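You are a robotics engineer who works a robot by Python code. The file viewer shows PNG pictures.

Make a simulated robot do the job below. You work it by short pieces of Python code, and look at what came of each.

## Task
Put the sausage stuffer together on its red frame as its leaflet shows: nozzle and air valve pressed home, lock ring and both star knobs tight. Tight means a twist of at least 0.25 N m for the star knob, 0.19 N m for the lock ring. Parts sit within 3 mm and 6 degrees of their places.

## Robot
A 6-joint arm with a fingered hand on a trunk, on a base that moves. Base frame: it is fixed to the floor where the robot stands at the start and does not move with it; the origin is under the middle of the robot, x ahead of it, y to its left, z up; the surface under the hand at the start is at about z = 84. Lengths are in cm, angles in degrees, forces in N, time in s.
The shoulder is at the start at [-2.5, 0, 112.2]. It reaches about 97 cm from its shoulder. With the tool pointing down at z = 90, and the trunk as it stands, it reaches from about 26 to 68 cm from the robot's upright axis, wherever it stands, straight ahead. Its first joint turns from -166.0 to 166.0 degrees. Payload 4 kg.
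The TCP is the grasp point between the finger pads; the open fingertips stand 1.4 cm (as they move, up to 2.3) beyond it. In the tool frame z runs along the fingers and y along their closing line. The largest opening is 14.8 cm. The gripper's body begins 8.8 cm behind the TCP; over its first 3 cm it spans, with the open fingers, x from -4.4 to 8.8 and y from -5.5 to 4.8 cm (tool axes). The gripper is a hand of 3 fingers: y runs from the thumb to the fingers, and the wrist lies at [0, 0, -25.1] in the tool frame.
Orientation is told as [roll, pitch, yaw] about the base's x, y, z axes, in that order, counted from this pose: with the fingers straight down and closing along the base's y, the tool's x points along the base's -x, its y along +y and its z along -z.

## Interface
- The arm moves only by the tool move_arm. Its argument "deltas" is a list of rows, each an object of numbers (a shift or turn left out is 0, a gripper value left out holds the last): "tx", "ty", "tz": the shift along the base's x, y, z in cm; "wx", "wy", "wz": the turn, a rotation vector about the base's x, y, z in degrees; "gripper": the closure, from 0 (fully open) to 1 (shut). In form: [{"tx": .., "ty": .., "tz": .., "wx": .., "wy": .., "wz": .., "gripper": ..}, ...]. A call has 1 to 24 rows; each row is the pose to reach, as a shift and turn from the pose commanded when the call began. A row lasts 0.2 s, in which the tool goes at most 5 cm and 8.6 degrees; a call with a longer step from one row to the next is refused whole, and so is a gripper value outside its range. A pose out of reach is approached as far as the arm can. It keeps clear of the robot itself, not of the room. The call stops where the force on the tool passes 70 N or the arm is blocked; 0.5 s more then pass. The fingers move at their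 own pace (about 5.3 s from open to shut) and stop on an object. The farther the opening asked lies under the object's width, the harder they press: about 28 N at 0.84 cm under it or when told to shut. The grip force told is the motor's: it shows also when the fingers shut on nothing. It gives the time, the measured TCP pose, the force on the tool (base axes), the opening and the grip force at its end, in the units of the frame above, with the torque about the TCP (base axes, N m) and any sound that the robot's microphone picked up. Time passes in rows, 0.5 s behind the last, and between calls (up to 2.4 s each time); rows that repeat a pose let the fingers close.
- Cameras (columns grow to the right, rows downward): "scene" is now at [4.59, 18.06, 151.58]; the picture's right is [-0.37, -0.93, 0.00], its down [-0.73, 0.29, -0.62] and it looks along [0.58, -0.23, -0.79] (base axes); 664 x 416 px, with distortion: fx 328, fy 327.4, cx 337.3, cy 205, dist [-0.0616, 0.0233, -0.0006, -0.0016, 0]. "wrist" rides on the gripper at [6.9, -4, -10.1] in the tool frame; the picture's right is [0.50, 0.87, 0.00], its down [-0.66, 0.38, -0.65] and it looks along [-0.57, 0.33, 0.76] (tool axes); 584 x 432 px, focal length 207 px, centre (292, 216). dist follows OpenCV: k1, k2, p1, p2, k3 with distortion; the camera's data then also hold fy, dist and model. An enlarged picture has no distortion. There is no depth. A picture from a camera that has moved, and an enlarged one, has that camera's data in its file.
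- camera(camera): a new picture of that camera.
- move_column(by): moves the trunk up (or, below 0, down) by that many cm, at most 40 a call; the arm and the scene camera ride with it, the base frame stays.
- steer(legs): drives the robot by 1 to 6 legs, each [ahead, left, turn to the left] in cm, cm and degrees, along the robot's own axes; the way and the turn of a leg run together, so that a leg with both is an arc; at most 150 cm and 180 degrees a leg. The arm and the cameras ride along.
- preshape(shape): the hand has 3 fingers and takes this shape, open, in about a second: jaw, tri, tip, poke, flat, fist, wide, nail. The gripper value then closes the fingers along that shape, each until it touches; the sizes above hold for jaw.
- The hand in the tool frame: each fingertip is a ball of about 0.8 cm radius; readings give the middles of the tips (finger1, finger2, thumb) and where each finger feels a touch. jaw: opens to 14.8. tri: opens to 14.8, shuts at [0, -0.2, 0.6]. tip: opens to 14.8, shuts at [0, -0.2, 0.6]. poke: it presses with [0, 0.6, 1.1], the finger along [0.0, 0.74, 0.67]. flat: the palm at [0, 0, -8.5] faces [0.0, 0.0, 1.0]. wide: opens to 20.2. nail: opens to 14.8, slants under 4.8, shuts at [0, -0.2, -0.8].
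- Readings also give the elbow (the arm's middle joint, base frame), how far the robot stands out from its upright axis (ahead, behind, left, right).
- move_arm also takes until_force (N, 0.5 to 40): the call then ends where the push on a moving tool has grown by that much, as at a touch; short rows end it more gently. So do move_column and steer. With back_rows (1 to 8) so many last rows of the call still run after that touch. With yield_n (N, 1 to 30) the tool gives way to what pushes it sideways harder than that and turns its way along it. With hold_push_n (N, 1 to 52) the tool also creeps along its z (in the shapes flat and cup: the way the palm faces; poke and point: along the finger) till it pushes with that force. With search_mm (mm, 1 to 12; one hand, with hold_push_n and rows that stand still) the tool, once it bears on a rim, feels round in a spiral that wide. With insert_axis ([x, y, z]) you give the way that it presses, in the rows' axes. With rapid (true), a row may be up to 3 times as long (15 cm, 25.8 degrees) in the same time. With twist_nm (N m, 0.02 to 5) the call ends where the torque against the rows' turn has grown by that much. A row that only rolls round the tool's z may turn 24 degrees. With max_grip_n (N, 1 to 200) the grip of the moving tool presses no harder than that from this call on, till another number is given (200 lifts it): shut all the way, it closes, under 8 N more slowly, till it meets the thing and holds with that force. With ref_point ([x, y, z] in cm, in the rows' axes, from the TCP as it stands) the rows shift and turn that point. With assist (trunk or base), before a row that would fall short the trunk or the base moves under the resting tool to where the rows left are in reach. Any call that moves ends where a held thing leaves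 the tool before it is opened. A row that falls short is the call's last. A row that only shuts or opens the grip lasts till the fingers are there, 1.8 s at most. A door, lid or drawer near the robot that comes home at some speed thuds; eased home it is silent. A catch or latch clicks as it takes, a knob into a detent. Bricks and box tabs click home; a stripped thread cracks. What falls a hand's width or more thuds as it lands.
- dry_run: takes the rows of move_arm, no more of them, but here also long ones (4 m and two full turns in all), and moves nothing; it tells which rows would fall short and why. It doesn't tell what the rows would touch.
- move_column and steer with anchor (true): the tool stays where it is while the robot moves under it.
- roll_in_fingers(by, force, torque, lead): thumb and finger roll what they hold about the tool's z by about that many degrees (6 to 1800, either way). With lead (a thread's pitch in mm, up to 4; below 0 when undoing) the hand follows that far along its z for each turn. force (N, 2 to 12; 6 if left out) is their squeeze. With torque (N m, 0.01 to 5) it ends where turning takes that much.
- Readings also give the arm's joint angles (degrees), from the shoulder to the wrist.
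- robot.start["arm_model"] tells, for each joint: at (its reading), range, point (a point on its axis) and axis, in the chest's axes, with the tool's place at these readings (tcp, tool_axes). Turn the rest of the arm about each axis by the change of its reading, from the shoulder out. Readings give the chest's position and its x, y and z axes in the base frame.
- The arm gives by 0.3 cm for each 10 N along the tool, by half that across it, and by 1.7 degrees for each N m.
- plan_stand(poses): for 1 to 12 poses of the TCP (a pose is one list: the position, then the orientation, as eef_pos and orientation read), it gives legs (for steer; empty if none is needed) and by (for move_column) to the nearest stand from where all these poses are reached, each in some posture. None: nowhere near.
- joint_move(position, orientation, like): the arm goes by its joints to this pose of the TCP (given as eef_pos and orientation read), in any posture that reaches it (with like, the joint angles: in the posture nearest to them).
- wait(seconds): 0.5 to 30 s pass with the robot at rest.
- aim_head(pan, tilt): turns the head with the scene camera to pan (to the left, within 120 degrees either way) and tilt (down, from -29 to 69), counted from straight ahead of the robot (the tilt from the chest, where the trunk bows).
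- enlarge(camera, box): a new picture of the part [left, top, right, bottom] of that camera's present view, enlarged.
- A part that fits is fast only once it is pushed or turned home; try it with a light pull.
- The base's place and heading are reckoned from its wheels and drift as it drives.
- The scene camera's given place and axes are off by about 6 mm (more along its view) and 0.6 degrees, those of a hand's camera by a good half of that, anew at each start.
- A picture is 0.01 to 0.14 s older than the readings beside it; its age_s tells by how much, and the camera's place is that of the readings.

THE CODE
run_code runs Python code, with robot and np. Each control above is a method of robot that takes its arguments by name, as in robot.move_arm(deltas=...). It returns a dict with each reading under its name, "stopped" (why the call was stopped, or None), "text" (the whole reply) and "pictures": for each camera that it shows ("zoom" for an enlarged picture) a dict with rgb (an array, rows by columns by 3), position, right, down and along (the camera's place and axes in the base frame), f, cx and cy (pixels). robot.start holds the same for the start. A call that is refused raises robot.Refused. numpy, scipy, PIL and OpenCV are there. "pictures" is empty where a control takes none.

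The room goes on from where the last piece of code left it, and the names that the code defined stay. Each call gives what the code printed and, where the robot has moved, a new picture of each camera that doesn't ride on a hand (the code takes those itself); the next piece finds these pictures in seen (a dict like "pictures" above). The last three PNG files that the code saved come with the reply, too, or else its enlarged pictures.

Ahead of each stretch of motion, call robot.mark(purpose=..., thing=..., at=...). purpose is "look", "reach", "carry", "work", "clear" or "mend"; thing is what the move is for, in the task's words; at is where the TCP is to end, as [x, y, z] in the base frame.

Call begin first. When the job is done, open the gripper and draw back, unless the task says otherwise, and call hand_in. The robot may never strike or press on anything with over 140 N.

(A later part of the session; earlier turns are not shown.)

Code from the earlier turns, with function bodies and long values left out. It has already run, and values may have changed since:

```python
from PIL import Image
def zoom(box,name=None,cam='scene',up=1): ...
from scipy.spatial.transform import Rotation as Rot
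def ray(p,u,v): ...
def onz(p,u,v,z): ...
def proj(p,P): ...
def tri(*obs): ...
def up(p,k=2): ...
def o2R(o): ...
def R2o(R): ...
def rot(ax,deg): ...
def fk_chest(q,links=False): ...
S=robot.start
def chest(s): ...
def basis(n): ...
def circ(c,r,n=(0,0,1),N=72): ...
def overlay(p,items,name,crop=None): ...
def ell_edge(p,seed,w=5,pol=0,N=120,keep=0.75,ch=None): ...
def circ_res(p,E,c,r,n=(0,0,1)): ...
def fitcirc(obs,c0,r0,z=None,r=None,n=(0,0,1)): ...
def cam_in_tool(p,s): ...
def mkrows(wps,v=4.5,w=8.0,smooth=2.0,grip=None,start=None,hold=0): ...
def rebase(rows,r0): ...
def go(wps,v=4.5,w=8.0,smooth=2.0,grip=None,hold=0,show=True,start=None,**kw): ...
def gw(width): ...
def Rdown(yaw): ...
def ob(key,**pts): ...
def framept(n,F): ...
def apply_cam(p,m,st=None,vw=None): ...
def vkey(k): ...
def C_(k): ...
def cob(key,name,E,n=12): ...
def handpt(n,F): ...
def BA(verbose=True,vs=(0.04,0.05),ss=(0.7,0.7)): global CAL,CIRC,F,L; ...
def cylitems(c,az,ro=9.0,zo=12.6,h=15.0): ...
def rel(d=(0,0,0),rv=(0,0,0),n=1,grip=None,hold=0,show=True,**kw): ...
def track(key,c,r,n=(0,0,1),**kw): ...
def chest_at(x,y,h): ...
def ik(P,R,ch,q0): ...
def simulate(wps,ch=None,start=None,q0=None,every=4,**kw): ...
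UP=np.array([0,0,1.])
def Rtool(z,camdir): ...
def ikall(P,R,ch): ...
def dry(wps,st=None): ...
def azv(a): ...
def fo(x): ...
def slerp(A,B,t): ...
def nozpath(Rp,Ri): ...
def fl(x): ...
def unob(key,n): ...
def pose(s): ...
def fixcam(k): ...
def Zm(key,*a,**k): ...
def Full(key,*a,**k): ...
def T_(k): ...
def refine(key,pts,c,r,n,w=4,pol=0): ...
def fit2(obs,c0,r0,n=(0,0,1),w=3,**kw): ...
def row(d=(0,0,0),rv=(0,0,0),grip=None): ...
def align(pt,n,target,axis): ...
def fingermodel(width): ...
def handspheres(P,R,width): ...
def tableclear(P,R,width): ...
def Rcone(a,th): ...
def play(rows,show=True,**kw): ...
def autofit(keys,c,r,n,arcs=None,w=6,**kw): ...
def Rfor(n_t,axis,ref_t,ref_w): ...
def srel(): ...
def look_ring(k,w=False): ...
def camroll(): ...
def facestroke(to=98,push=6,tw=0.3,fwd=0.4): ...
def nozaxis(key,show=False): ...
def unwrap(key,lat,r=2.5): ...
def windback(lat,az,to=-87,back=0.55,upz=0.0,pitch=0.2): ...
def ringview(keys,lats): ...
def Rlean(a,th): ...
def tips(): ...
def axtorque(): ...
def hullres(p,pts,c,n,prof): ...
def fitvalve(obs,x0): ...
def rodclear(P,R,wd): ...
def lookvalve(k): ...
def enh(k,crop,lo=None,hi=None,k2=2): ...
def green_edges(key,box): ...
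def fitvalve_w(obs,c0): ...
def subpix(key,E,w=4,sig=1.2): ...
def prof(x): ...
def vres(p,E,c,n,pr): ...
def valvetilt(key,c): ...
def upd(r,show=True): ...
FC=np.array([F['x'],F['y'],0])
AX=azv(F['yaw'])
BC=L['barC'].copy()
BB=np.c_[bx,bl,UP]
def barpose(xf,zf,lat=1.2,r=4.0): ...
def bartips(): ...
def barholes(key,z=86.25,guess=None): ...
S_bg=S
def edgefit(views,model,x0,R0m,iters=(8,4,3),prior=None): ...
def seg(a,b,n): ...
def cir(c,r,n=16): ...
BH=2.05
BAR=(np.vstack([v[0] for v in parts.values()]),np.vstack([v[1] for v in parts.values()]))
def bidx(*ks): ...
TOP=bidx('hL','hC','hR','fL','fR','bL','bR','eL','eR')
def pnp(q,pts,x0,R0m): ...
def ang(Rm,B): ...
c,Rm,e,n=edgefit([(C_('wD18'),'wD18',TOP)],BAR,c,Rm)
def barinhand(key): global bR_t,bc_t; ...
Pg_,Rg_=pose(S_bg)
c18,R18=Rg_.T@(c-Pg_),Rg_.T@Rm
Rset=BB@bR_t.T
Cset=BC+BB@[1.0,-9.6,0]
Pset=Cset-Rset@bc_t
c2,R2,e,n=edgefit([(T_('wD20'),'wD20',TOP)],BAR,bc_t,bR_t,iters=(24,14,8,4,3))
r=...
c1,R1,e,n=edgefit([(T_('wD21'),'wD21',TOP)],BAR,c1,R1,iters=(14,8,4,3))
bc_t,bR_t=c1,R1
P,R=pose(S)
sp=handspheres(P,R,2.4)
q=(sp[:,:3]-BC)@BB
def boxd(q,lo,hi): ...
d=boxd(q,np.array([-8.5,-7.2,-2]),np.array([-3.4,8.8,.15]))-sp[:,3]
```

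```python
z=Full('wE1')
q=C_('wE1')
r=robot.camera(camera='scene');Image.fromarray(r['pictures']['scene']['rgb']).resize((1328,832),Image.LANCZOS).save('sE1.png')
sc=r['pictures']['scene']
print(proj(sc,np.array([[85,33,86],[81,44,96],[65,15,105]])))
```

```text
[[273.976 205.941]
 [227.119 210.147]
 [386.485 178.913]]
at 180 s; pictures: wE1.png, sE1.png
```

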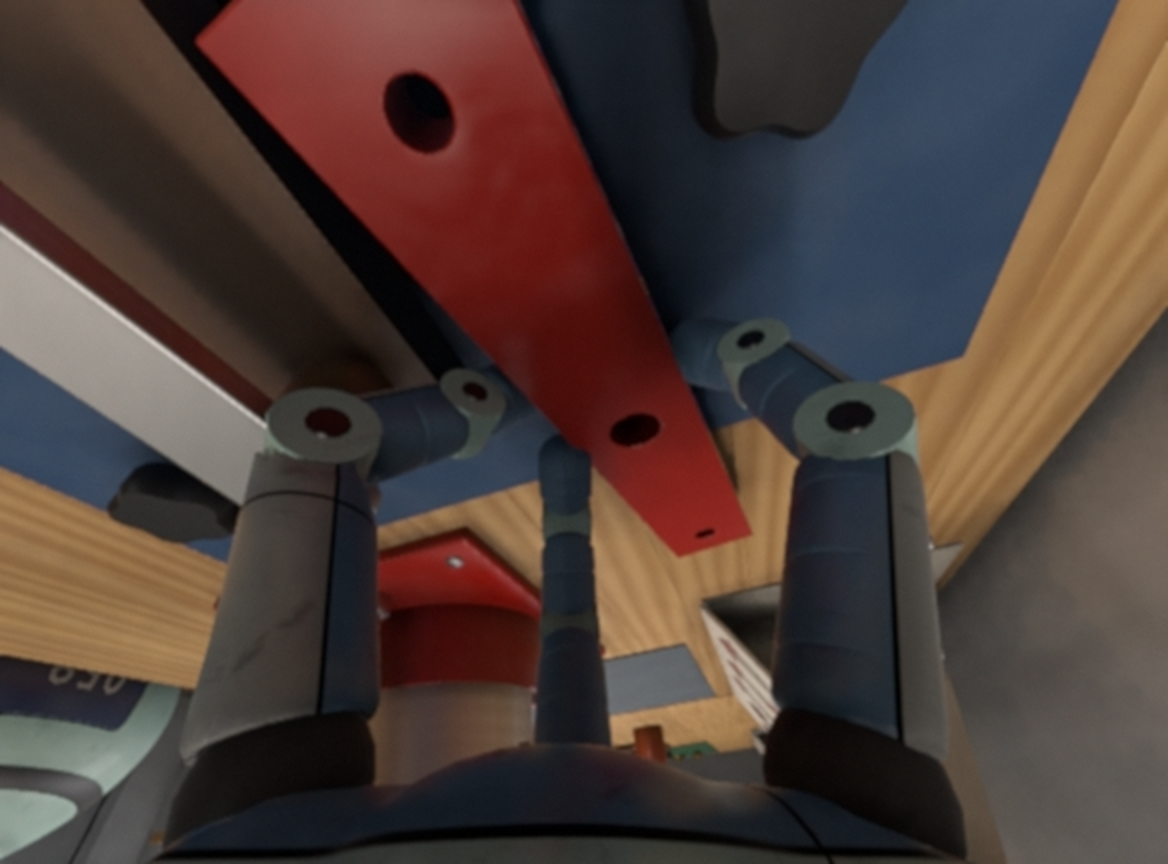

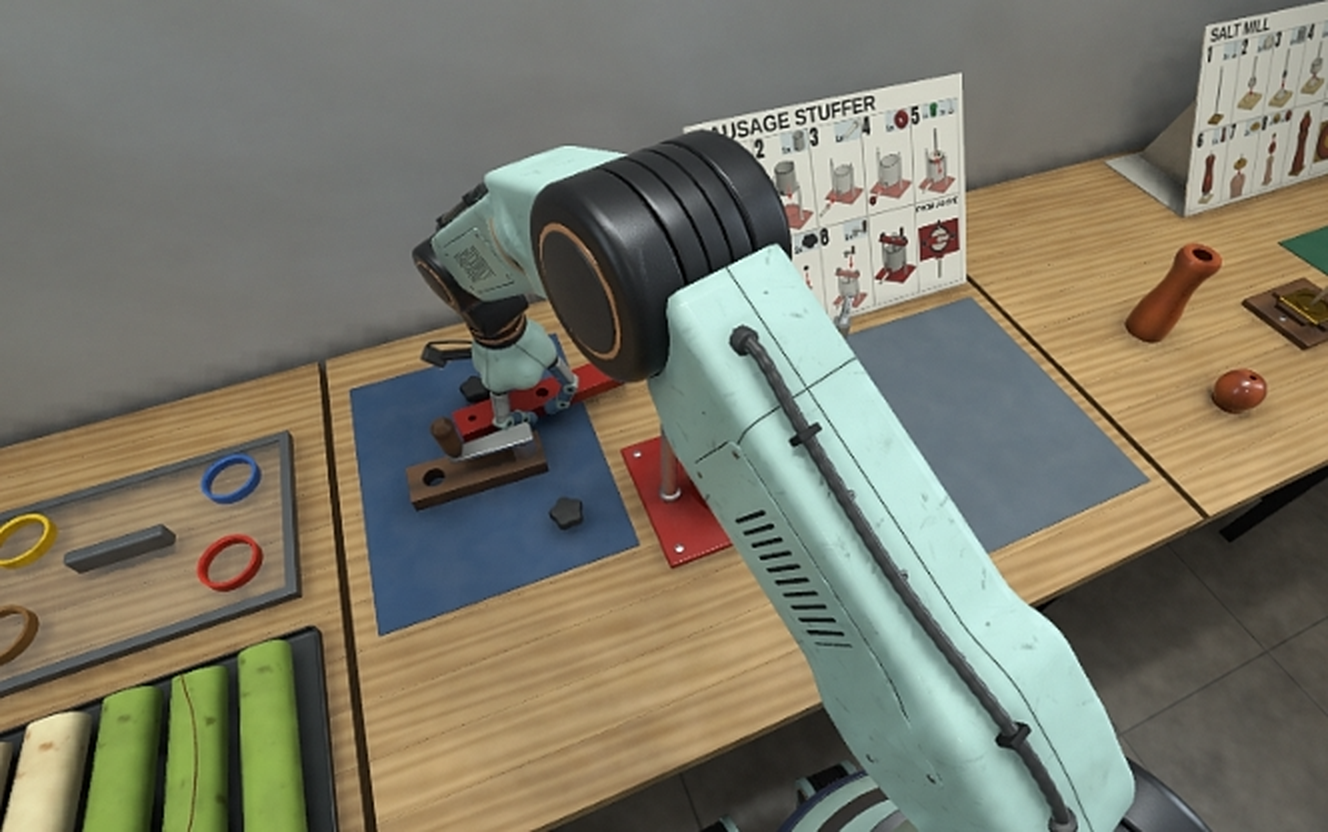

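```python
Zm('sE2',[195,160,325,265])
P,R=pose(S);print(P.round(2),((P-BC)@BB).round(2))
c=P+R@bc_t;Rb=R@bR_t;print('bar',((c-BC)@BB).round(2),ang(Rb,BB))
hs=handspheres(P,R,4.22)
overlay(C_('sE2'),[BAR[0]@Rb.T+c,hs[:36,:3]],'o1.png')
print({k:((np.array(v)-BC)@BB).round(2).tolist() for k,v in L.items()})
print(BB, BH)
```

```text
[85.25 32.67 87.17] [-0.24 -8.5   0.92]
bar [ 1.39 -9.41  1.07] [ 4.3  -0.72  7.62]
{'barC': [0.0, 0.0, 0.0], 'barL': [-0.01, 9.18, -0.02], 'barR': [-0.01, -9.22, 0.01], 'blkBL': [-3.38, 8.8, 0.13], 'blkBR': [-3.49, -7.17, 0.02], 'blkFL': [-8.42, 8.81, 0.25], 'blkFR': [-8.52, -7.13, 0.11], 'brBL': [2.08, 11.24, -0.24], 'brBR': [2.06, -11.22, -0.15], 'brFL': [-2.0, 11.17, -0.04], 'brFR': [-1.55, -11.14, -0.54], 'crank': [-5.97, 2.59, 9.76], 'knob1': [-16.1, -7.42, 0.09], 'knob2': [6.44, -1.57, -0.18], 'leafBR': [-0.08, -75.38, -0.05], 'm_bBL': [14.21, 14.57, -2.1], 'm_bBR': [13.79, -14.38, -2.11], 'm_bFL': [-21.72, 14.99, -2.12], 'm_bFR': [-22.09, -13.91, -2.12], 'm_gBL': [-2.22, -45.61, -2.11], 'm_gBR': [-2.35, -75.54, -2.11], 'm_gFL': [-38.1, -45.41, -2.12], 'm_gFR': [-38.29, -75.29, -2.11], 'noz': [-5.91, 5.84, 11.19], 'pin': [-29.28, -61.57, 1.8], 'ring': [8.65, 7.67, 0.1], 'rod': [-30.45, -58.29, 20.5], 'valve': [-29.19, -73.29, 0.29], 'sFL': [-24.34, -17.7, -1.15], 'sFR': [-24.47, -39.32, -1.15], 'sBL': [-10.73, -17.78, -1.15], 'sBR': [-10.86, -39.4, -1.15], 'tL': [-17.55, -19.34, 23.82], 'tR': [-17.65, -37.76, 23.82], 'hL': [-17.55, -19.34, 20.22], 'hR': [-17.65, -37.76, 20.22]}
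[[ 0.989  0.151  0.   ]
 [-0.151  0.989  0.   ]
 [ 0.    -0.     1.   ]] 2.05
at 180 s; pictures: sE2.png, o1.png
```

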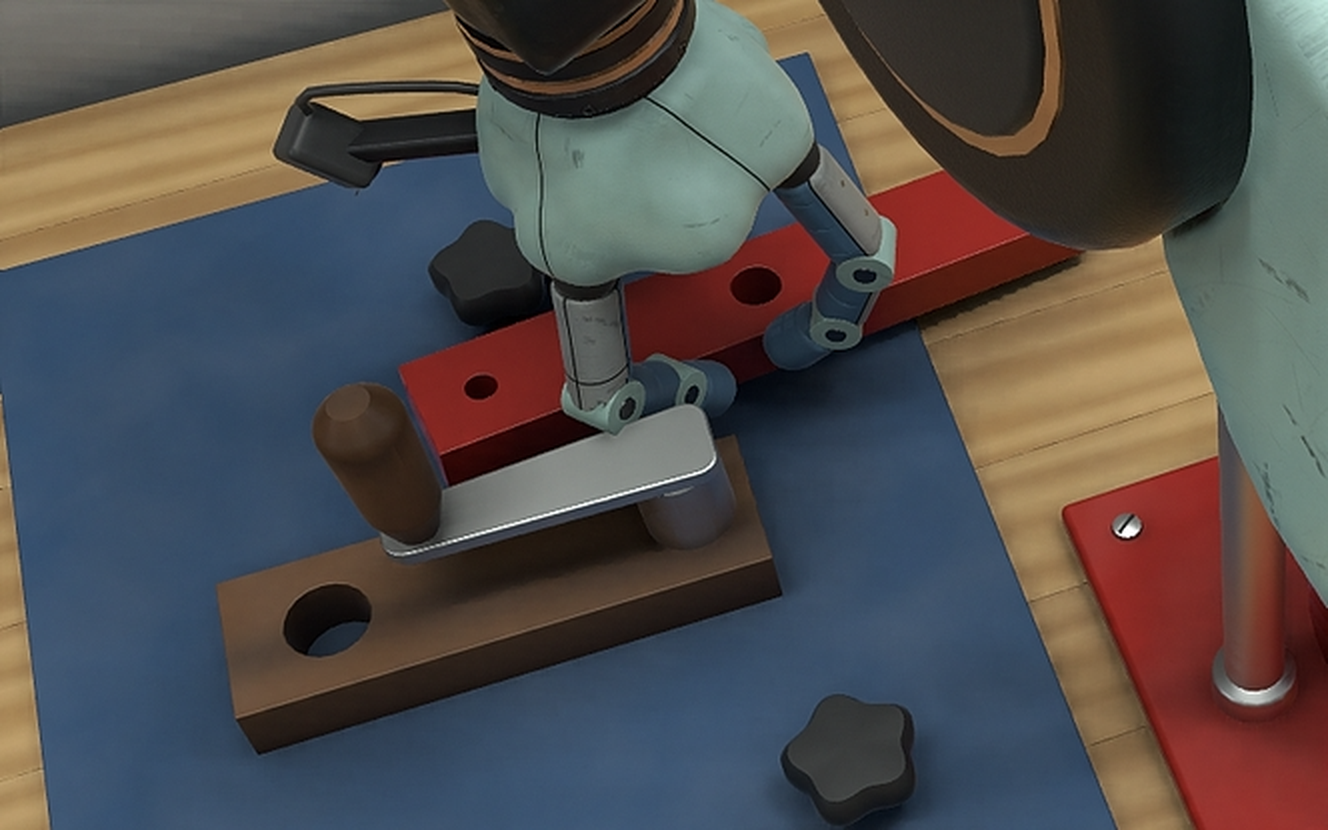

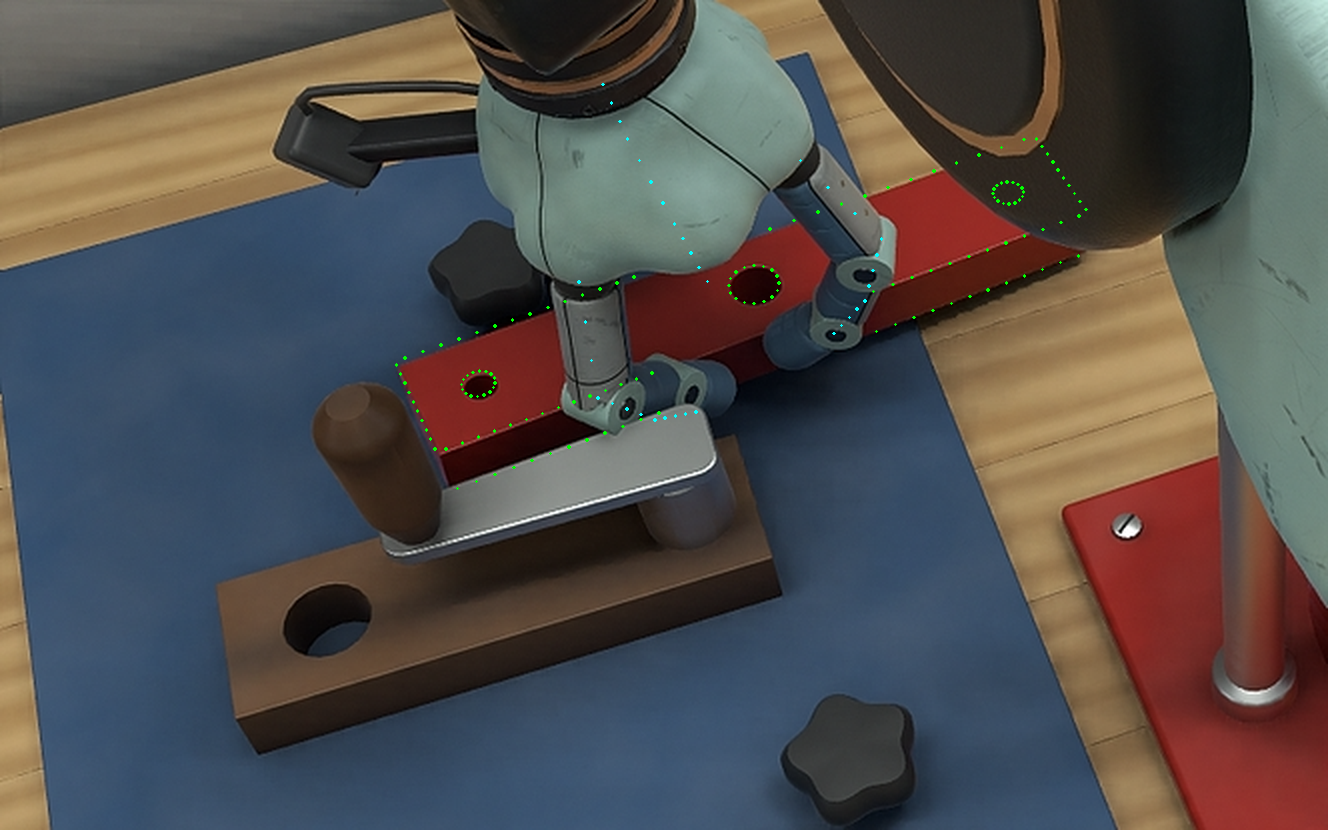

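```python
print('mat edge',((onz(C_('sE2'),(920,330),84.14)-BC)@BB).round(2))
P,R=pose(S)
Rb1=rot([0,0,1],7.0)@BB if np.shape(rot([0,0,1],7.0))==(3,3) else None
R1=Rb1@bR_t.T
def tcp_for(cb,Rt): return BC+BB@np.array(cb)-Rt@bc_t
Pa=tcp_for((2.2,-10.0,1.25),slerp(R,R1,.3));Pb=tcp_for((2.7,-11.5,0.5),R1);Pc=tcp_for((2.7,-11.5,-0.06),R1)
def clear(P,R,w):
    hs=handspheres(P,R,w);q=(hs[:,:3]-BC)@BB
    return dict(arm=round((boxd(q,np.array([-7.4,-6.6,0]),np.array([-4.6,3.6,3.75]))-hs[:,3]).min(),2),blk=round((boxd(q,np.array([-8.5,-7.2,-3]),np.array([-3.4,8.8,.15]))-hs[:,3]).min(),2),grip=round((boxd(q,np.array([-7.2,1.3,3]),np.array([-4.7,3.9,9.8]))-hs[:,3]).min(),2),knob=round((boxd(q,np.array([4.4,-3.6,-3]),np.array([8.5,.5,0]))-hs[:,3]).min(),2),mat=round((q[:,2]+2.11-hs[:,3]).min(),2))
print(clear(Pa,slerp(R,R1,.3),2.4),clear(Pb,R1,2.4),clear(Pc,R1,2.4),clear(Pc,R1,7))
print(((np.array(S['fingertips'])@R1.T+Pc-BC)@BB).round(2), ang(R1,Rdown(-149)))
robot.mark(purpose='mend',thing='crossbar',at=Pc.round(2).tolist())
go([(Pa,slerp(R,R1,.3)),(Pb,R1)],v=1.0,w=3,smooth=1)
rel((0,0,-1.1),n=5,until_force=3.5)
print(bartips())
P,R=pose(S);c=P+R@bc_t;Rb=R@bR_t;print('bar',((c-BC)@BB).round(2),ang(Rb,BB))
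Zm('sE3',[205,160,335,265]);Full('wE3')
```

```text
Traceback (most recent call last):
  File "code101", line 1, in <module>
    print('mat edge',((onz(C_('sE2'),(920,330),84.14)-BC)@BB).round(2))
                       ~~~^^^^^^^^^^^^^^^^^^^^^^^^^^^
TypeError: onz() missing 1 required positional argument: 'z'
at 180 s; pictures: none, as the robot has not moved
```

```python
print('mat edge',[((onz(C_('sE2'),u,v,84.14)-BC)@BB).round(2) for u,v in [(920,330),(808,54),(1110,820)]])
P,R=pose(S)
Rb1=rot([0,0,1],7.0)@BB
R1=Rb1@bR_t.T
def tcp_for(cb,Rt): return BC+BB@np.array(cb)-Rt@bc_t
Pa=tcp_for((2.2,-10.0,1.25),slerp(R,R1,.3));Pb=tcp_for((2.7,-11.3,0.5),R1);Pc=tcp_for((2.7,-11.3,-0.06),R1)
def clear(P,R,w):
    hs=handspheres(P,R,w);q=(hs[:,:3]-BC)@BB
    d=dict(arm=(boxd(q,np.array([-7.4,-6.6,0]),np.array([-4.6,3.6,3.75]))-hs[:,3]).min(),blk=(boxd(q,np.array([-8.5,-7.2,-3]),np.array([-3.4,8.8,.15]))-hs[:,3]).min(),grip=(boxd(q,np.array([-7.2,1.3,3]),np.array([-4.7,3.9,9.8]))-hs[:,3]).min(),knob=(boxd(q,np.array([4.4,-3.6,-3]),np.array([8.5,.5,0]))-hs[:,3]).min(),mat=(q[:,2]+2.11-hs[:,3]).min())
    return {k:round(float(v),2) for k,v in d.items()}
for a in [(Pa,slerp(R,R1,.3),2.4),(Pb,R1,2.4),(Pc,R1,2.4),(Pc,R1,7)]: print(clear(*a))
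print(((np.array(S['fingertips'])@R1.T+Pc-BC)@BB).round(2), ang(R1,Rdown(-149)))
```

```text
mat edge [array([  0.06, -14.29,  -2.11]), array([ 14.06, -14.4 ,  -2.11]), array([-19.63, -13.89,  -2.11])]
{'arm': 0.89, 'blk': 1.34, 'grip': 5.2, 'knob': 4.33, 'mat': 1.51}
{'arm': 1.29, 'blk': 1.38, 'grip': 6.06, 'knob': 5.2, 'mat': 0.65}
{'arm': 1.29, 'blk': 1.14, 'grip': 6.06, 'knob': 5.03, 'mat': 0.09}
{'arm': 0.41, 'blk': 0.05, 'grip': 5.12, 'knob': 4.77, 'mat': -0.33}
[[  5.05  -9.75  -0.96]
 [  0.17 -11.69  -0.07]
 [ -0.16  -8.95  -0.83]] [-10.61  -5.65   0.28]
at 180 s; pictures: none, as the robot has not moved
```

```python
robot.mark(purpose='mend',thing='crossbar',at=Pc.round(2).tolist())
go([(Pa,slerp(R,R1,.3)),(Pb,R1)],v=1.0,w=3,smooth=1)
rel((0,0,-1.1),n=5,until_force=3.5)
print(bartips())
P,R=pose(S);c=P+R@bc_t;Rb=R@bR_t;print('bar',((c-BC)@BB).round(2),ang(Rb,BB))
Zm('sE3',[205,160,335,265],save=False);Full('wE3',save=False)
overlay(C_('sE3'),[BAR[0]@Rb.T+c],'o1.png');overlay(C_('wE3'),[BAR[0]@Rb.T+c],'o2.png')
```

```text
t: 181.6 | eef_pos: [86.21, 30.47, 86.42] | contact_force: [-0.2, -0.1, -3.7] | ft_torque: [0.04, 0.05, 0.04] | grip_width: 4.26 | finger_force: 15.1 | fingertips: [[3.54, 1.9, 0.71], [-1.54, 0.45, 0.04], [-0.01, -1.97, 0.21]] | touch: [[3.09, 1.57, 0.71], [-1.07, 0.74, 0.39], [0.4, -1.77, 0.16]] | joint angles: [-15.4, 50.5, 0.0, 69.3, -17.5, 54.8, 76.3]
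t: 182.9 | eef_pos: [86.29, 30.62, 86.06] | contact_force: [0.4, 0.4, -3.8] | ft_torque: [0.05, 0.05, 0.0] | grip_width: 4.31 | finger_force: 19.6 | fingertips: [[3.38, 1.87, 0.65], [-1.65, 0.37, 0.05], [-0.01, -1.97, 0.21]] | touch: [[2.99, 1.71, 0.64], [-1.09, 0.68, 0.43], [0.31, -1.69, 0.18]] | joint angles: [-15.5, 50.8, 0.0, 69.2, -17.6, 54.4, 76.4] | stopped in row 4: the force on the tool changed by as much as was asked; the commanded pose now lies on the row's line, as far along as the tool got
[[4.94, -9.75, -0.74], [0.08, -11.67, 0.05], [-0.13, -8.92, -0.7]]
bar [  2.74 -11.25   0.09] [-0.09 -0.19  7.37]
at 183 s; pictures: scene, o1.png, o2.png
```

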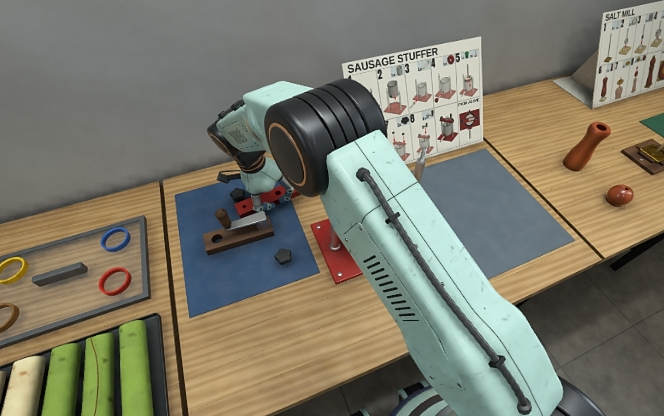

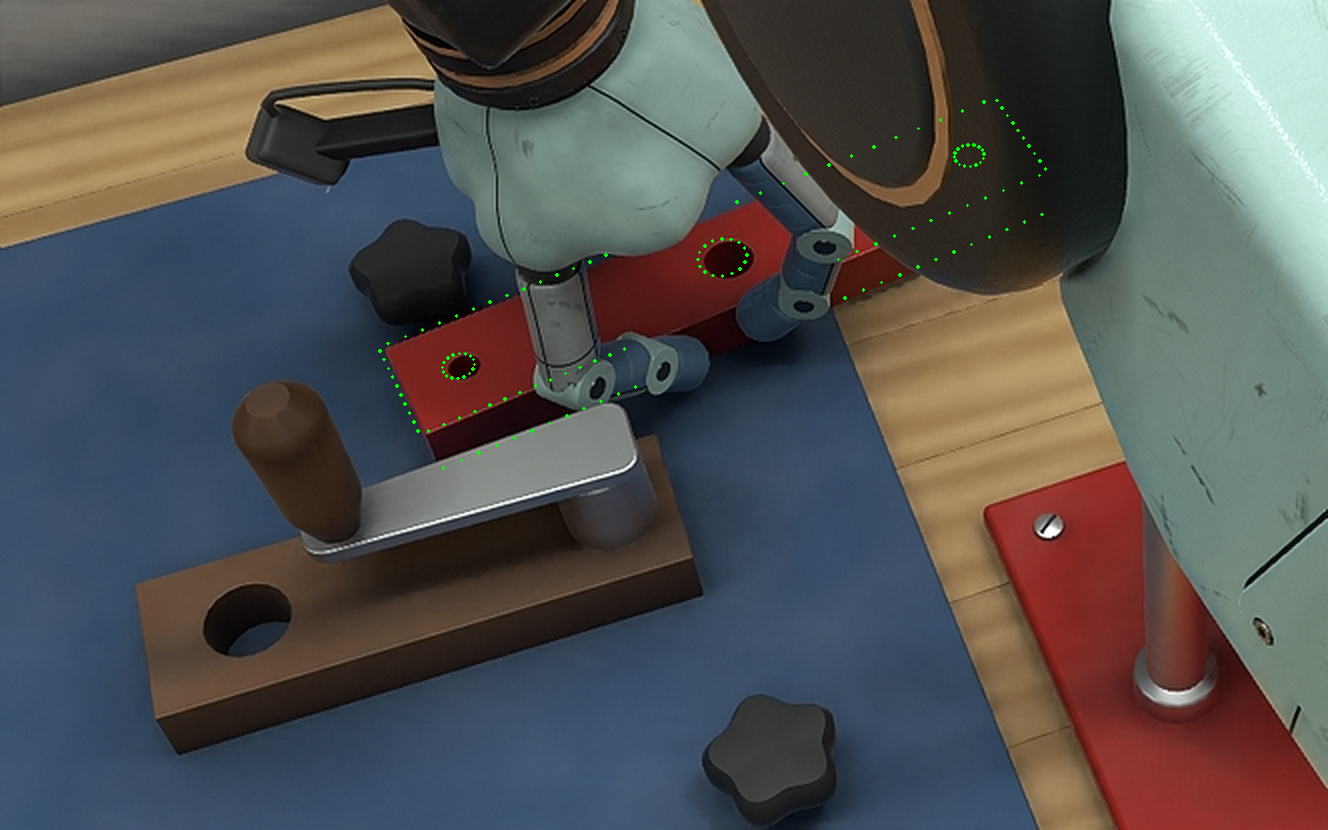

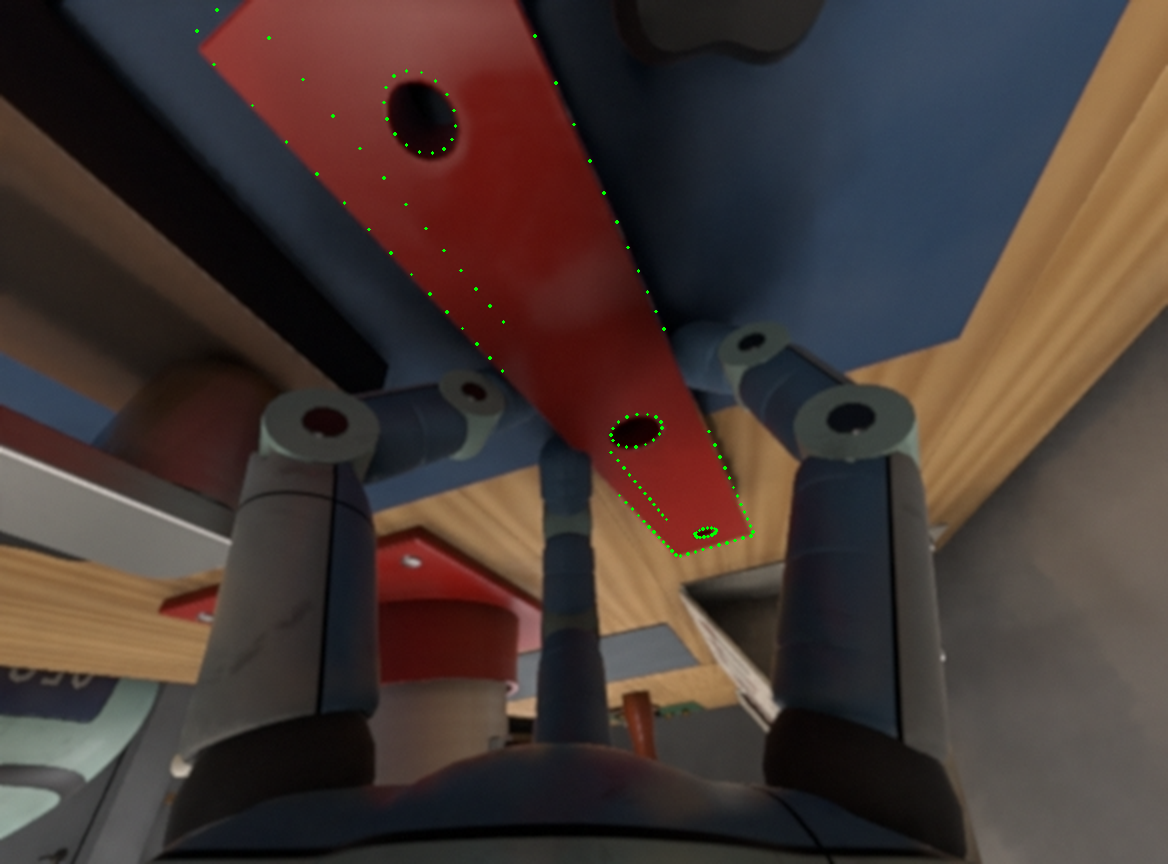

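```python
P,R=pose(S)
cb=c.copy();bx2=azv(-8.69+7.4);bl2=azv(90-8.69+7.4)
print('tcp in bar',(P-cb)@bx2,(P-cb)@bl2)
yaw2=-90-8.69+7.4
Pu=cb-1.1*bx2+0.6*bl2;Pu[2]=86.1
Ru=Rdown(-151)
Pv=Pu+[0,0,2.3];Pw=cb+0.95*bx2;Pw[2]=88.4
for a in [(Pu,Ru,7.4),(Pv,Ru,7.4),((Pv+Pw)/2,Rdown(-120),7.4),(Pw,Rdown(yaw2),7.4),(Pw-[0,0,2.5],Rdown(yaw2),7.4)]: print(clear(*a))
g=gw(7.4)
rows=[]
for k in range(1,10):
    t=np.clip((k-1)/7,0,1);p=P+(Pu-P)*t-np.array([0,0,.15])*(1-t)+np.array([0,0,.05])*(k==9)
    rows.append(row(p-P,np.degrees(Rot.from_matrix(slerp(R,Ru,t)@R.T).as_rotvec()),g))
robot.mark(purpose='mend',thing='crossbar',at=(Pw-[0,0,2.5]).round(2).tolist())
r=upd(robot.move_arm(deltas=rows),True);print(bartips())
if not r['stopped'] and S['grip_width']>6.8 and S['finger_force']<3:
    go([(Pv,Ru),(Pw,Rdown(yaw2))],v=1.5,w=8,smooth=1.0,grip=g);print(bartips())
Zm('sE4',[205,160,335,265],save=False);Full('wE4',save=False)
overlay(C_('sE4'),[BAR[0]@Rb.T+c],'o1.png');overlay(C_('wE4'),[BAR[0]@Rb.T+c],'o2.png')
```

```text
tcp in bar -1.4968029817538033 1.1083812315646648
{'arm': 1.28, 'blk': 0.92, 'grip': 6.36, 'knob': 5.64, 'mat': 0.56}
{'arm': 1.74, 'blk': 1.83, 'grip': 6.36, 'knob': 5.97, 'mat': 2.86}
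{'arm': 2.01, 'blk': 2.34, 'grip': 5.57, 'knob': 4.0, 'mat': 2.86}
{'arm': 4.93, 'blk': 4.6, 'grip': 5.4, 'knob': 2.89, 'mat': 2.86}
{'arm': 4.62, 'blk': 4.06, 'grip': 4.62, 'knob': 1.64, 'mat': 0.36}
t: 184.8 | eef_pos: [86.49, 30.0, 86.1] | contact_force: [0.5, -0.3, 0.3] | ft_torque: [-0.01, 0.0, -0.01] | grip_width: 7.39 | finger_force: 0.1 | fingertips: [[3.91, 2.31, 0.59], [-3.84, 2.19, 0.63], [-0.03, -4.61, 0.58]] | joint angles: [-10.2, 50.7, 0.0, 68.1, -1.9, 53.9, 63.9]
[[5.93, -10.39, -0.74], [-0.28, -15.03, -0.73], [-1.42, -7.32, -0.71]]
t: 187.1 | eef_pos: [88.68, 29.5, 88.58] | contact_force: [-0.4, 0.7, -0.2] | ft_torque: [0.0, -0.04, 0.02] | grip_width: 7.41 | finger_force: 0.1 | fingertips: [[3.91, 2.31, 0.59], [-3.84, 2.19, 0.63], [0.08, -4.55, 0.61]] | joint angles: [-9.5, 52.3, 0.0, 60.3, -1.2, 60.1, 3.2]
[[5.47, -6.99, 1.71], [6.3, -14.7, 1.64], [-0.87, -11.63, 1.73]]
at 187 s; pictures: scene, o1.png, o2.png
```

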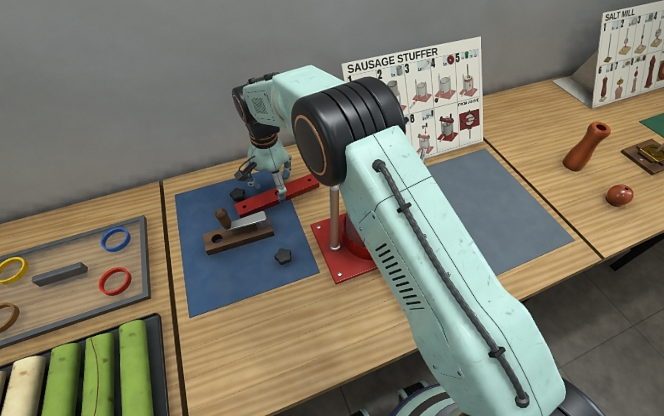

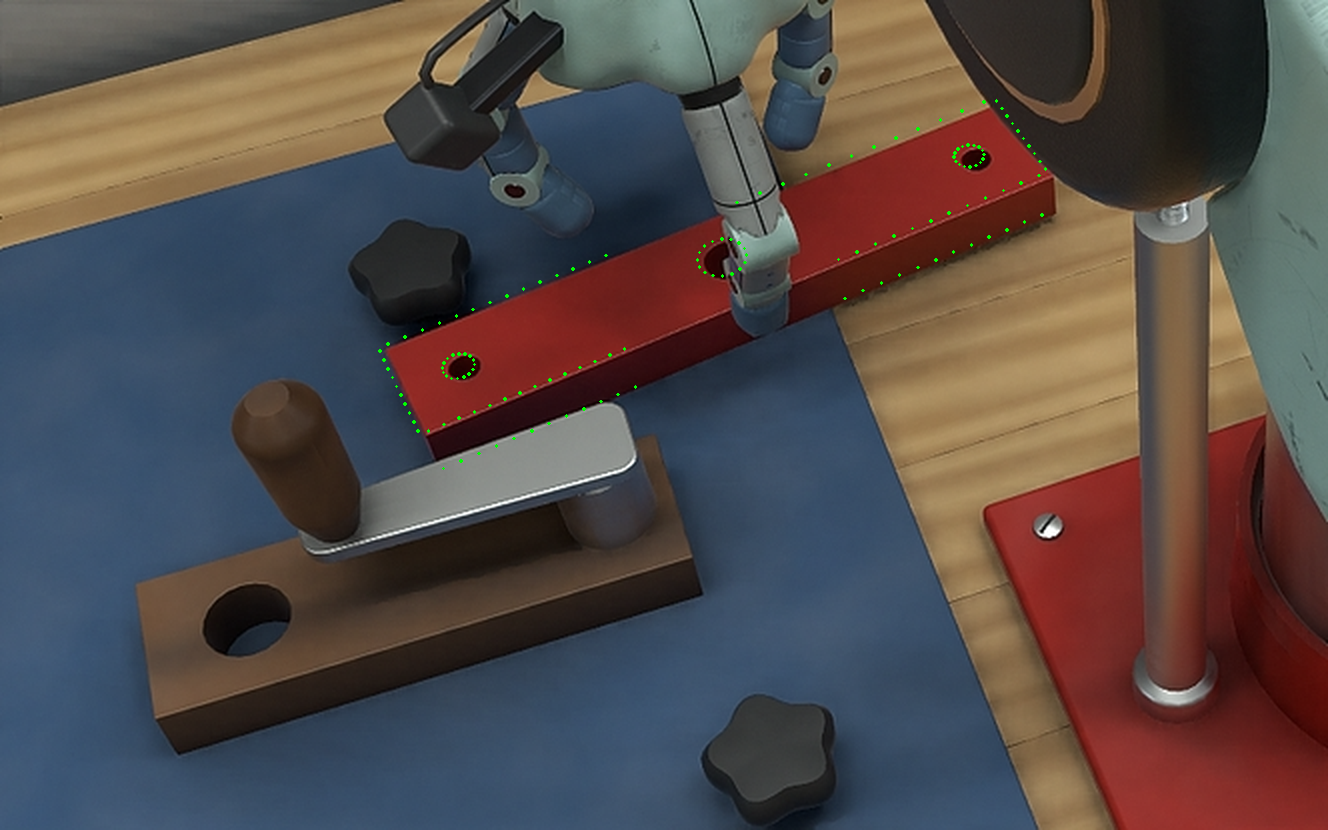

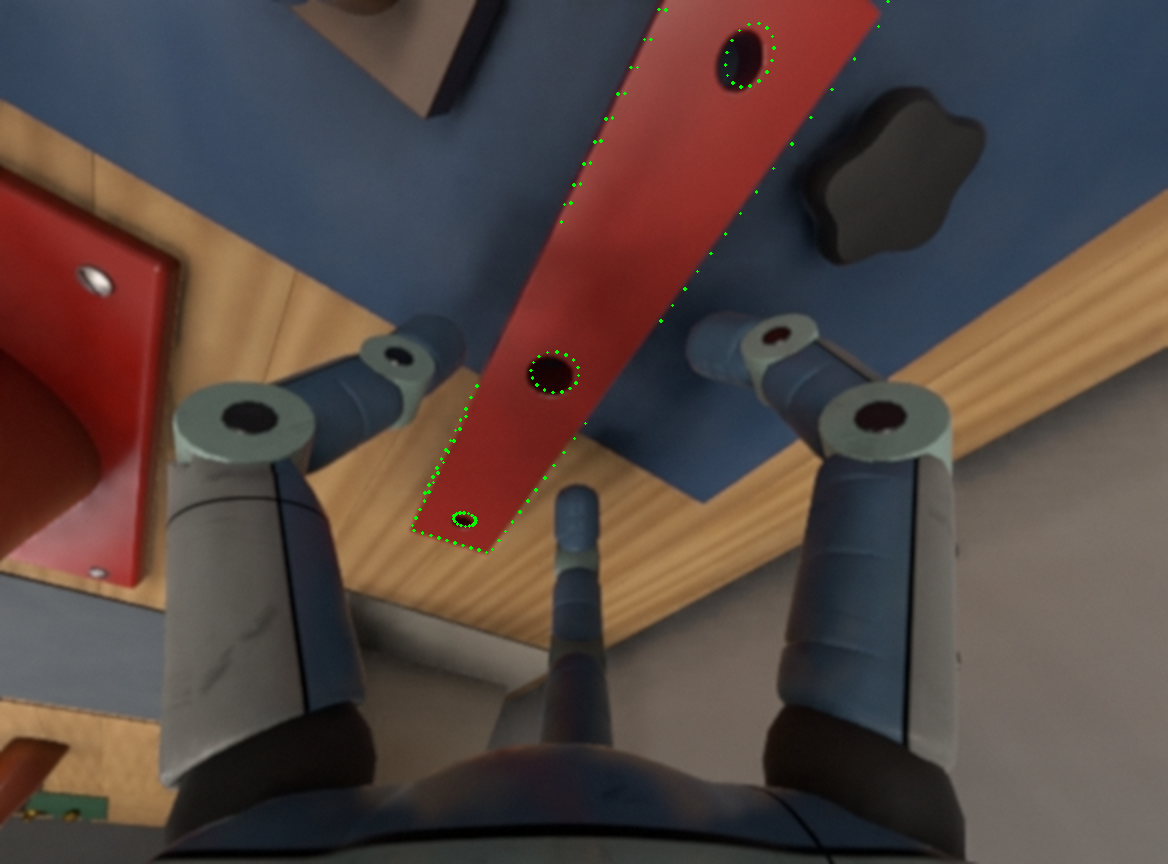

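```python
idx=np.arange(len(BAR[0]))
top=idx[np.abs(BAR[0][:,2])<1e-6]
c,Rb,e,n=edgefit([(C_('sE4'),'sE4',top),(C_('wE4'),'wE4',top)],BAR,c,Rb,iters=(12,6,3))
print(((c-BC)@BB).round(2),ang(Rb,BB),e,n)
cw,Rw,e,n=edgefit([(C_('wE4'),'wE4',top)],BAR,c,Rb,iters=(8,4,3));print(((cw-BC)@BB).round(2),ang(Rw,BB),e,n)
azb=np.degrees(np.arctan2(Rb[1,0],Rb[0,0]));print(azb)
Pg=c+0.95*azv(azb);Pg[2]=85.82;Rg=Rdown(azb-90)
robot.mark(purpose='mend',thing='crossbar',at=Pg.round(2).tolist())
go([(Pg,Rg)],v=1.0,smooth=1,grip=gw(7.0))
print(bartips())
if abs(S['contact_force'][2])<3:
    upd(robot.move_arm(deltas=[row(grip=gw(4.8))]*2,max_grip_n=24));print(bartips())
Zm('sE5',[205,160,335,265],save=False);Full('wE5',save=False)
overlay(C_('sE5'),[BAR[0]@Rb.T+c],'o1.png');overlay(C_('wE5'),[BAR[0]@Rb.T+c],'o2.png')
```

```text
[  2.62 -11.43  -0.01] [-0.11 -0.2   7.01] 0.46 191
[  2.69 -11.44   0.08] [0.13 0.64 7.65] 0.46 104
-1.6833362007636279
t: 188.2 | eef_pos: [88.65, 29.44, 85.73] | contact_force: [-0.7, 0.0, 2.0] | ft_torque: [0.06, -0.05, 0.01] | grip_width: 6.91 | finger_force: 0.2 | fingertips: [[3.64, 2.21, 0.54], [-3.77, 2.23, 0.61], [0.03, -4.32, 0.53]] | touch: [[3.82, 2.07, 1.52], -, -] | joint angles: [-9.5, 54.1, 0.0, 61.2, -1.5, 56.8, 3.0]
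[[5.38, -7.3, -0.93], [6.37, -14.64, -1.0], [-0.62, -11.73, -0.95]]
t: 189.5 | eef_pos: [88.56, 29.28, 85.75] | contact_force: [-0.6, 0.3, 0.6] | mean force: [0.15, -0.45, 0.83] | ft_torque: [-0.01, 0.05, 0.02] | grip_width: 5.19 | finger_force: 11.4 | fingertips: [[2.36, 1.6, 0.43], [-2.22, 1.6, 0.43], [-0.06, -3.54, 0.57]] | touch: [[2.25, 0.99, 0.4], [-2.29, 0.99, 0.43], [0.0, -3.0, 0.54]] | joint angles: [-9.5, 54.2, 0.0, 61.2, -1.5, 56.9, 3.1]
[[4.87, -8.75, -0.88], [5.46, -13.29, -0.88], [0.08, -11.81, -1.02]]
at 189 s; pictures: scene, o1.png, o2.png
```

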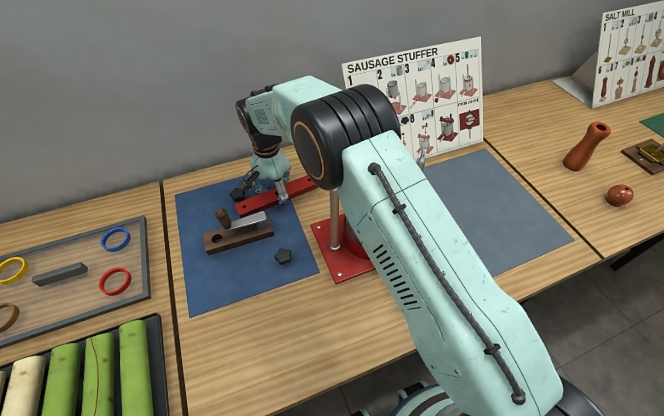

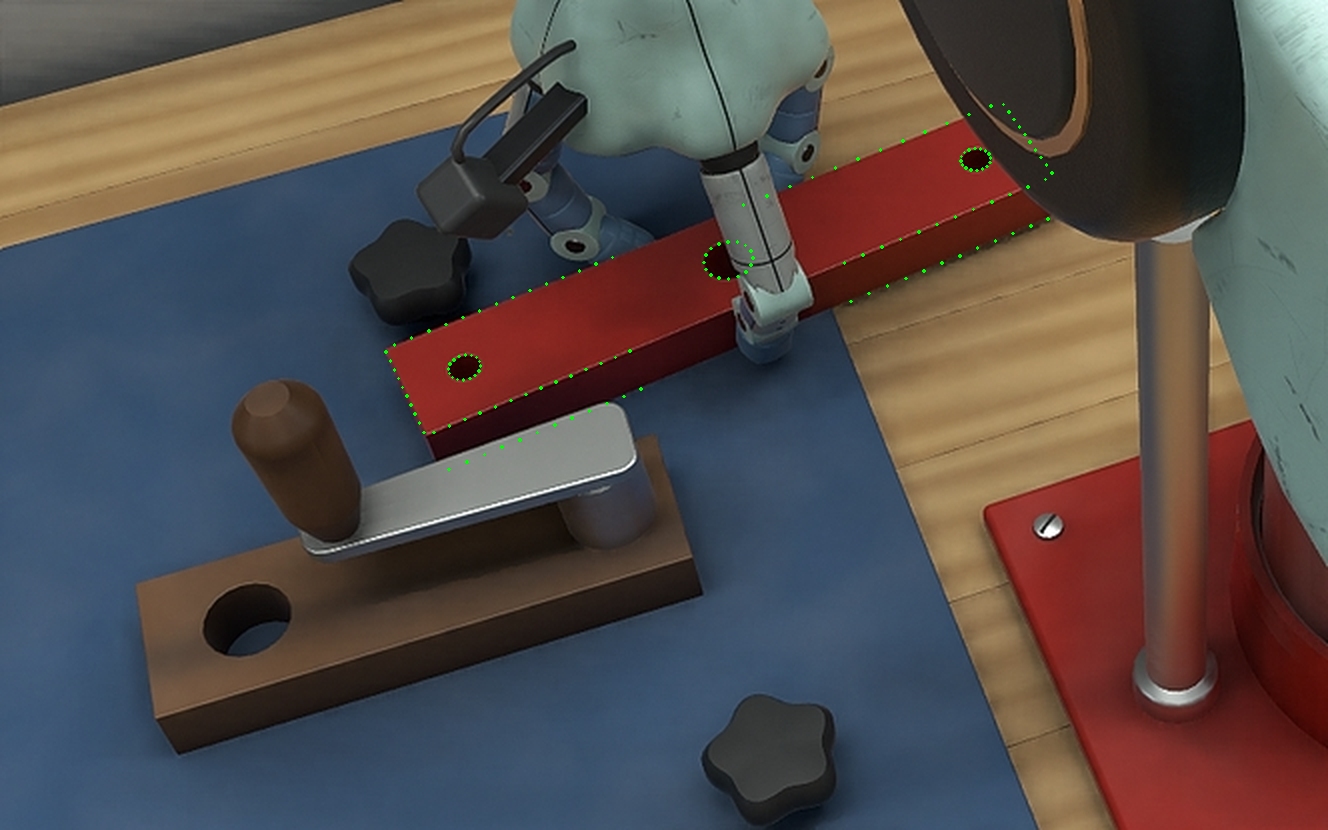

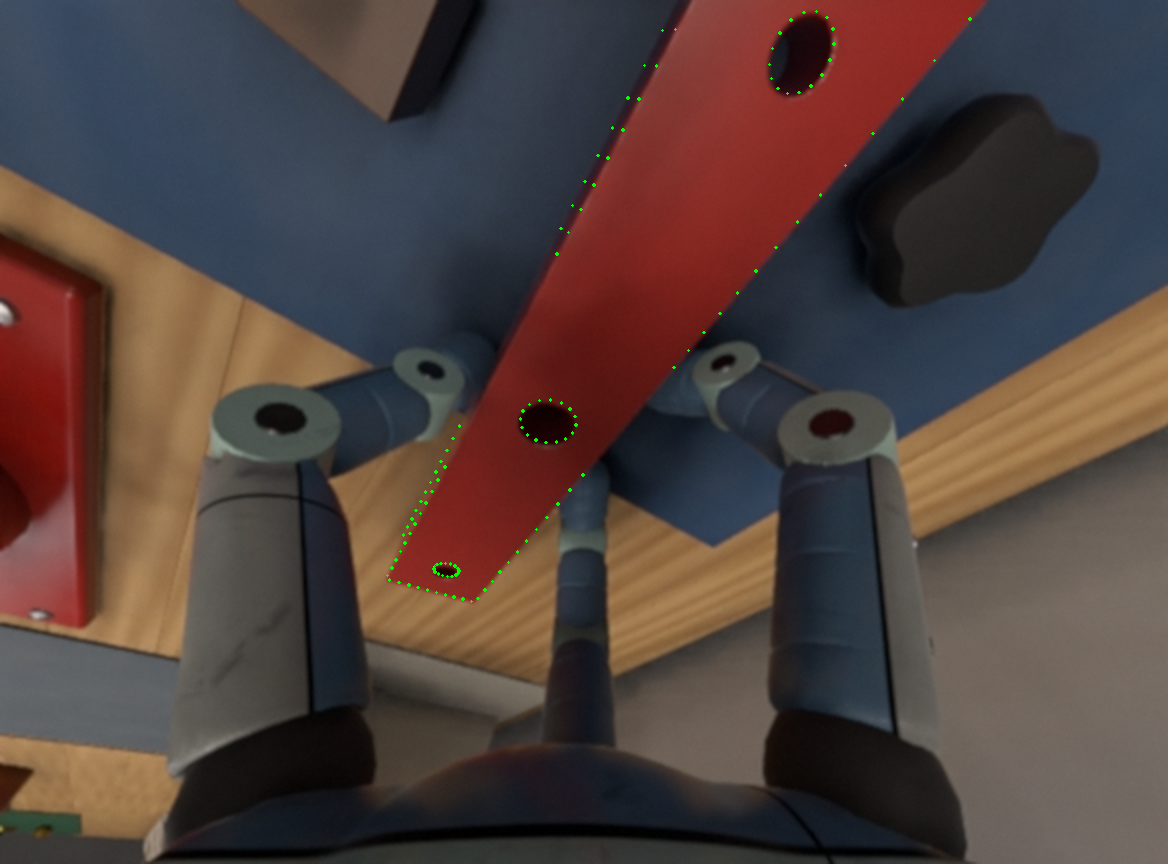

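```python
P,R=pose(S)
Rf=Rdown(-99.02);Pf=np.array([FC[0],FC[1],113.3])+1.0*AX
print(FC,AX)
simulate([(P+[-1,-.5,12],None),((78,22.5,114.2),None),(Pf,Rf)],every=3)
robot.mark(purpose='carry',thing='crossbar',at=[round(Pf[0],2),round(Pf[1],2),108.05])
g=gw(4.35)
upd(robot.move_arm(deltas=[row(grip=g)]+[row((0,0,z),grip=g) for z in (.3,.9,1.8,3.0)],max_grip_n=24));print(bartips())
Zm('sE6',[205,150,335,255],save=False);Full('wE6',save=False)
P2,R2=pose(S);c=c+P2-P
c,Rb,e,n=edgefit([(C_('sE6'),'sE6',top),(C_('wE6'),'wE6',top)],BAR,c,Rb,iters=(12,6,3))
print(((c-BC)@BB).round(2),ang(Rb,BB),e,n)
bc_t=R2.T@(c-P2);bR_t=R2.T@Rb;print(bc_t.round(2))
overlay(C_('sE6'),[BAR[0]@Rb.T+c],'o1.png');overlay(C_('wE6'),[BAR[0]@Rb.T+c],'o2.png')
```

```text
[65.066 15.466  0.   ] [ 0.988 -0.157  0.   ]
0 [88.5 29.3 86.9] [-9. 53. 62. -2. 57.  3.] 0.0 wrist [ 88.  29. 112.] elbow [ 57.  28. 127.]
3 [87.  28.4 97.9] [-9. 42. 64. -1. 66.  2.] 0.0 wrist [ 87.  28. 123.] elbow [ 54.  28. 134.]
6 [ 81.3  24.7 108.5] [-5. 27. 73. -1. 72. -2.] 0.0 wrist [ 81.  25. 134.] elbow [ 47.  26. 141.]
9 [ 73.1  19.5 113.8] [ 1. 13. 87.  0. 72. -5.] 0.0 wrist [ 73.  20. 139.] elbow [ 40.  25. 146.]
12 [ 66.1  15.3 113.3] [  9.   5. 100.   1.  68.  -9.] 0.0 wrist [ 66.  15. 138.] elbow [ 34.  25. 148.]
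rows 13 worst 0.0 max dq 7.2
t: 191.0 | eef_pos: [88.66, 29.45, 88.83] | contact_force: [0.9, 0.1, -4.6] | ft_torque: [0.01, -0.05, -0.01] | grip_width: 4.69 | finger_force: 15.8 | fingertips: [[1.21, 1.59, 0.13], [-1.16, 1.53, 0.09], [-0.06, -3.54, 0.57]] | touch: [[1.25, 0.83, 0.21], [-1.16, 0.86, 0.15], [0.0, -3.12, 0.58]] | joint angles: [-9.7, 51.4, 0.0, 61.5, -1.5, 59.2, 3.1]
[[5.05, -9.71, 2.48], [5.3, -12.07, 2.52], [0.13, -11.64, 2.02]]
[  2.53 -11.37   2.92] [ 0.02 -2.96  7.52] 0.41 173
[-0.1  -1.12 -0.32]
at 191 s; pictures: scene, o1.png, o2.png
```

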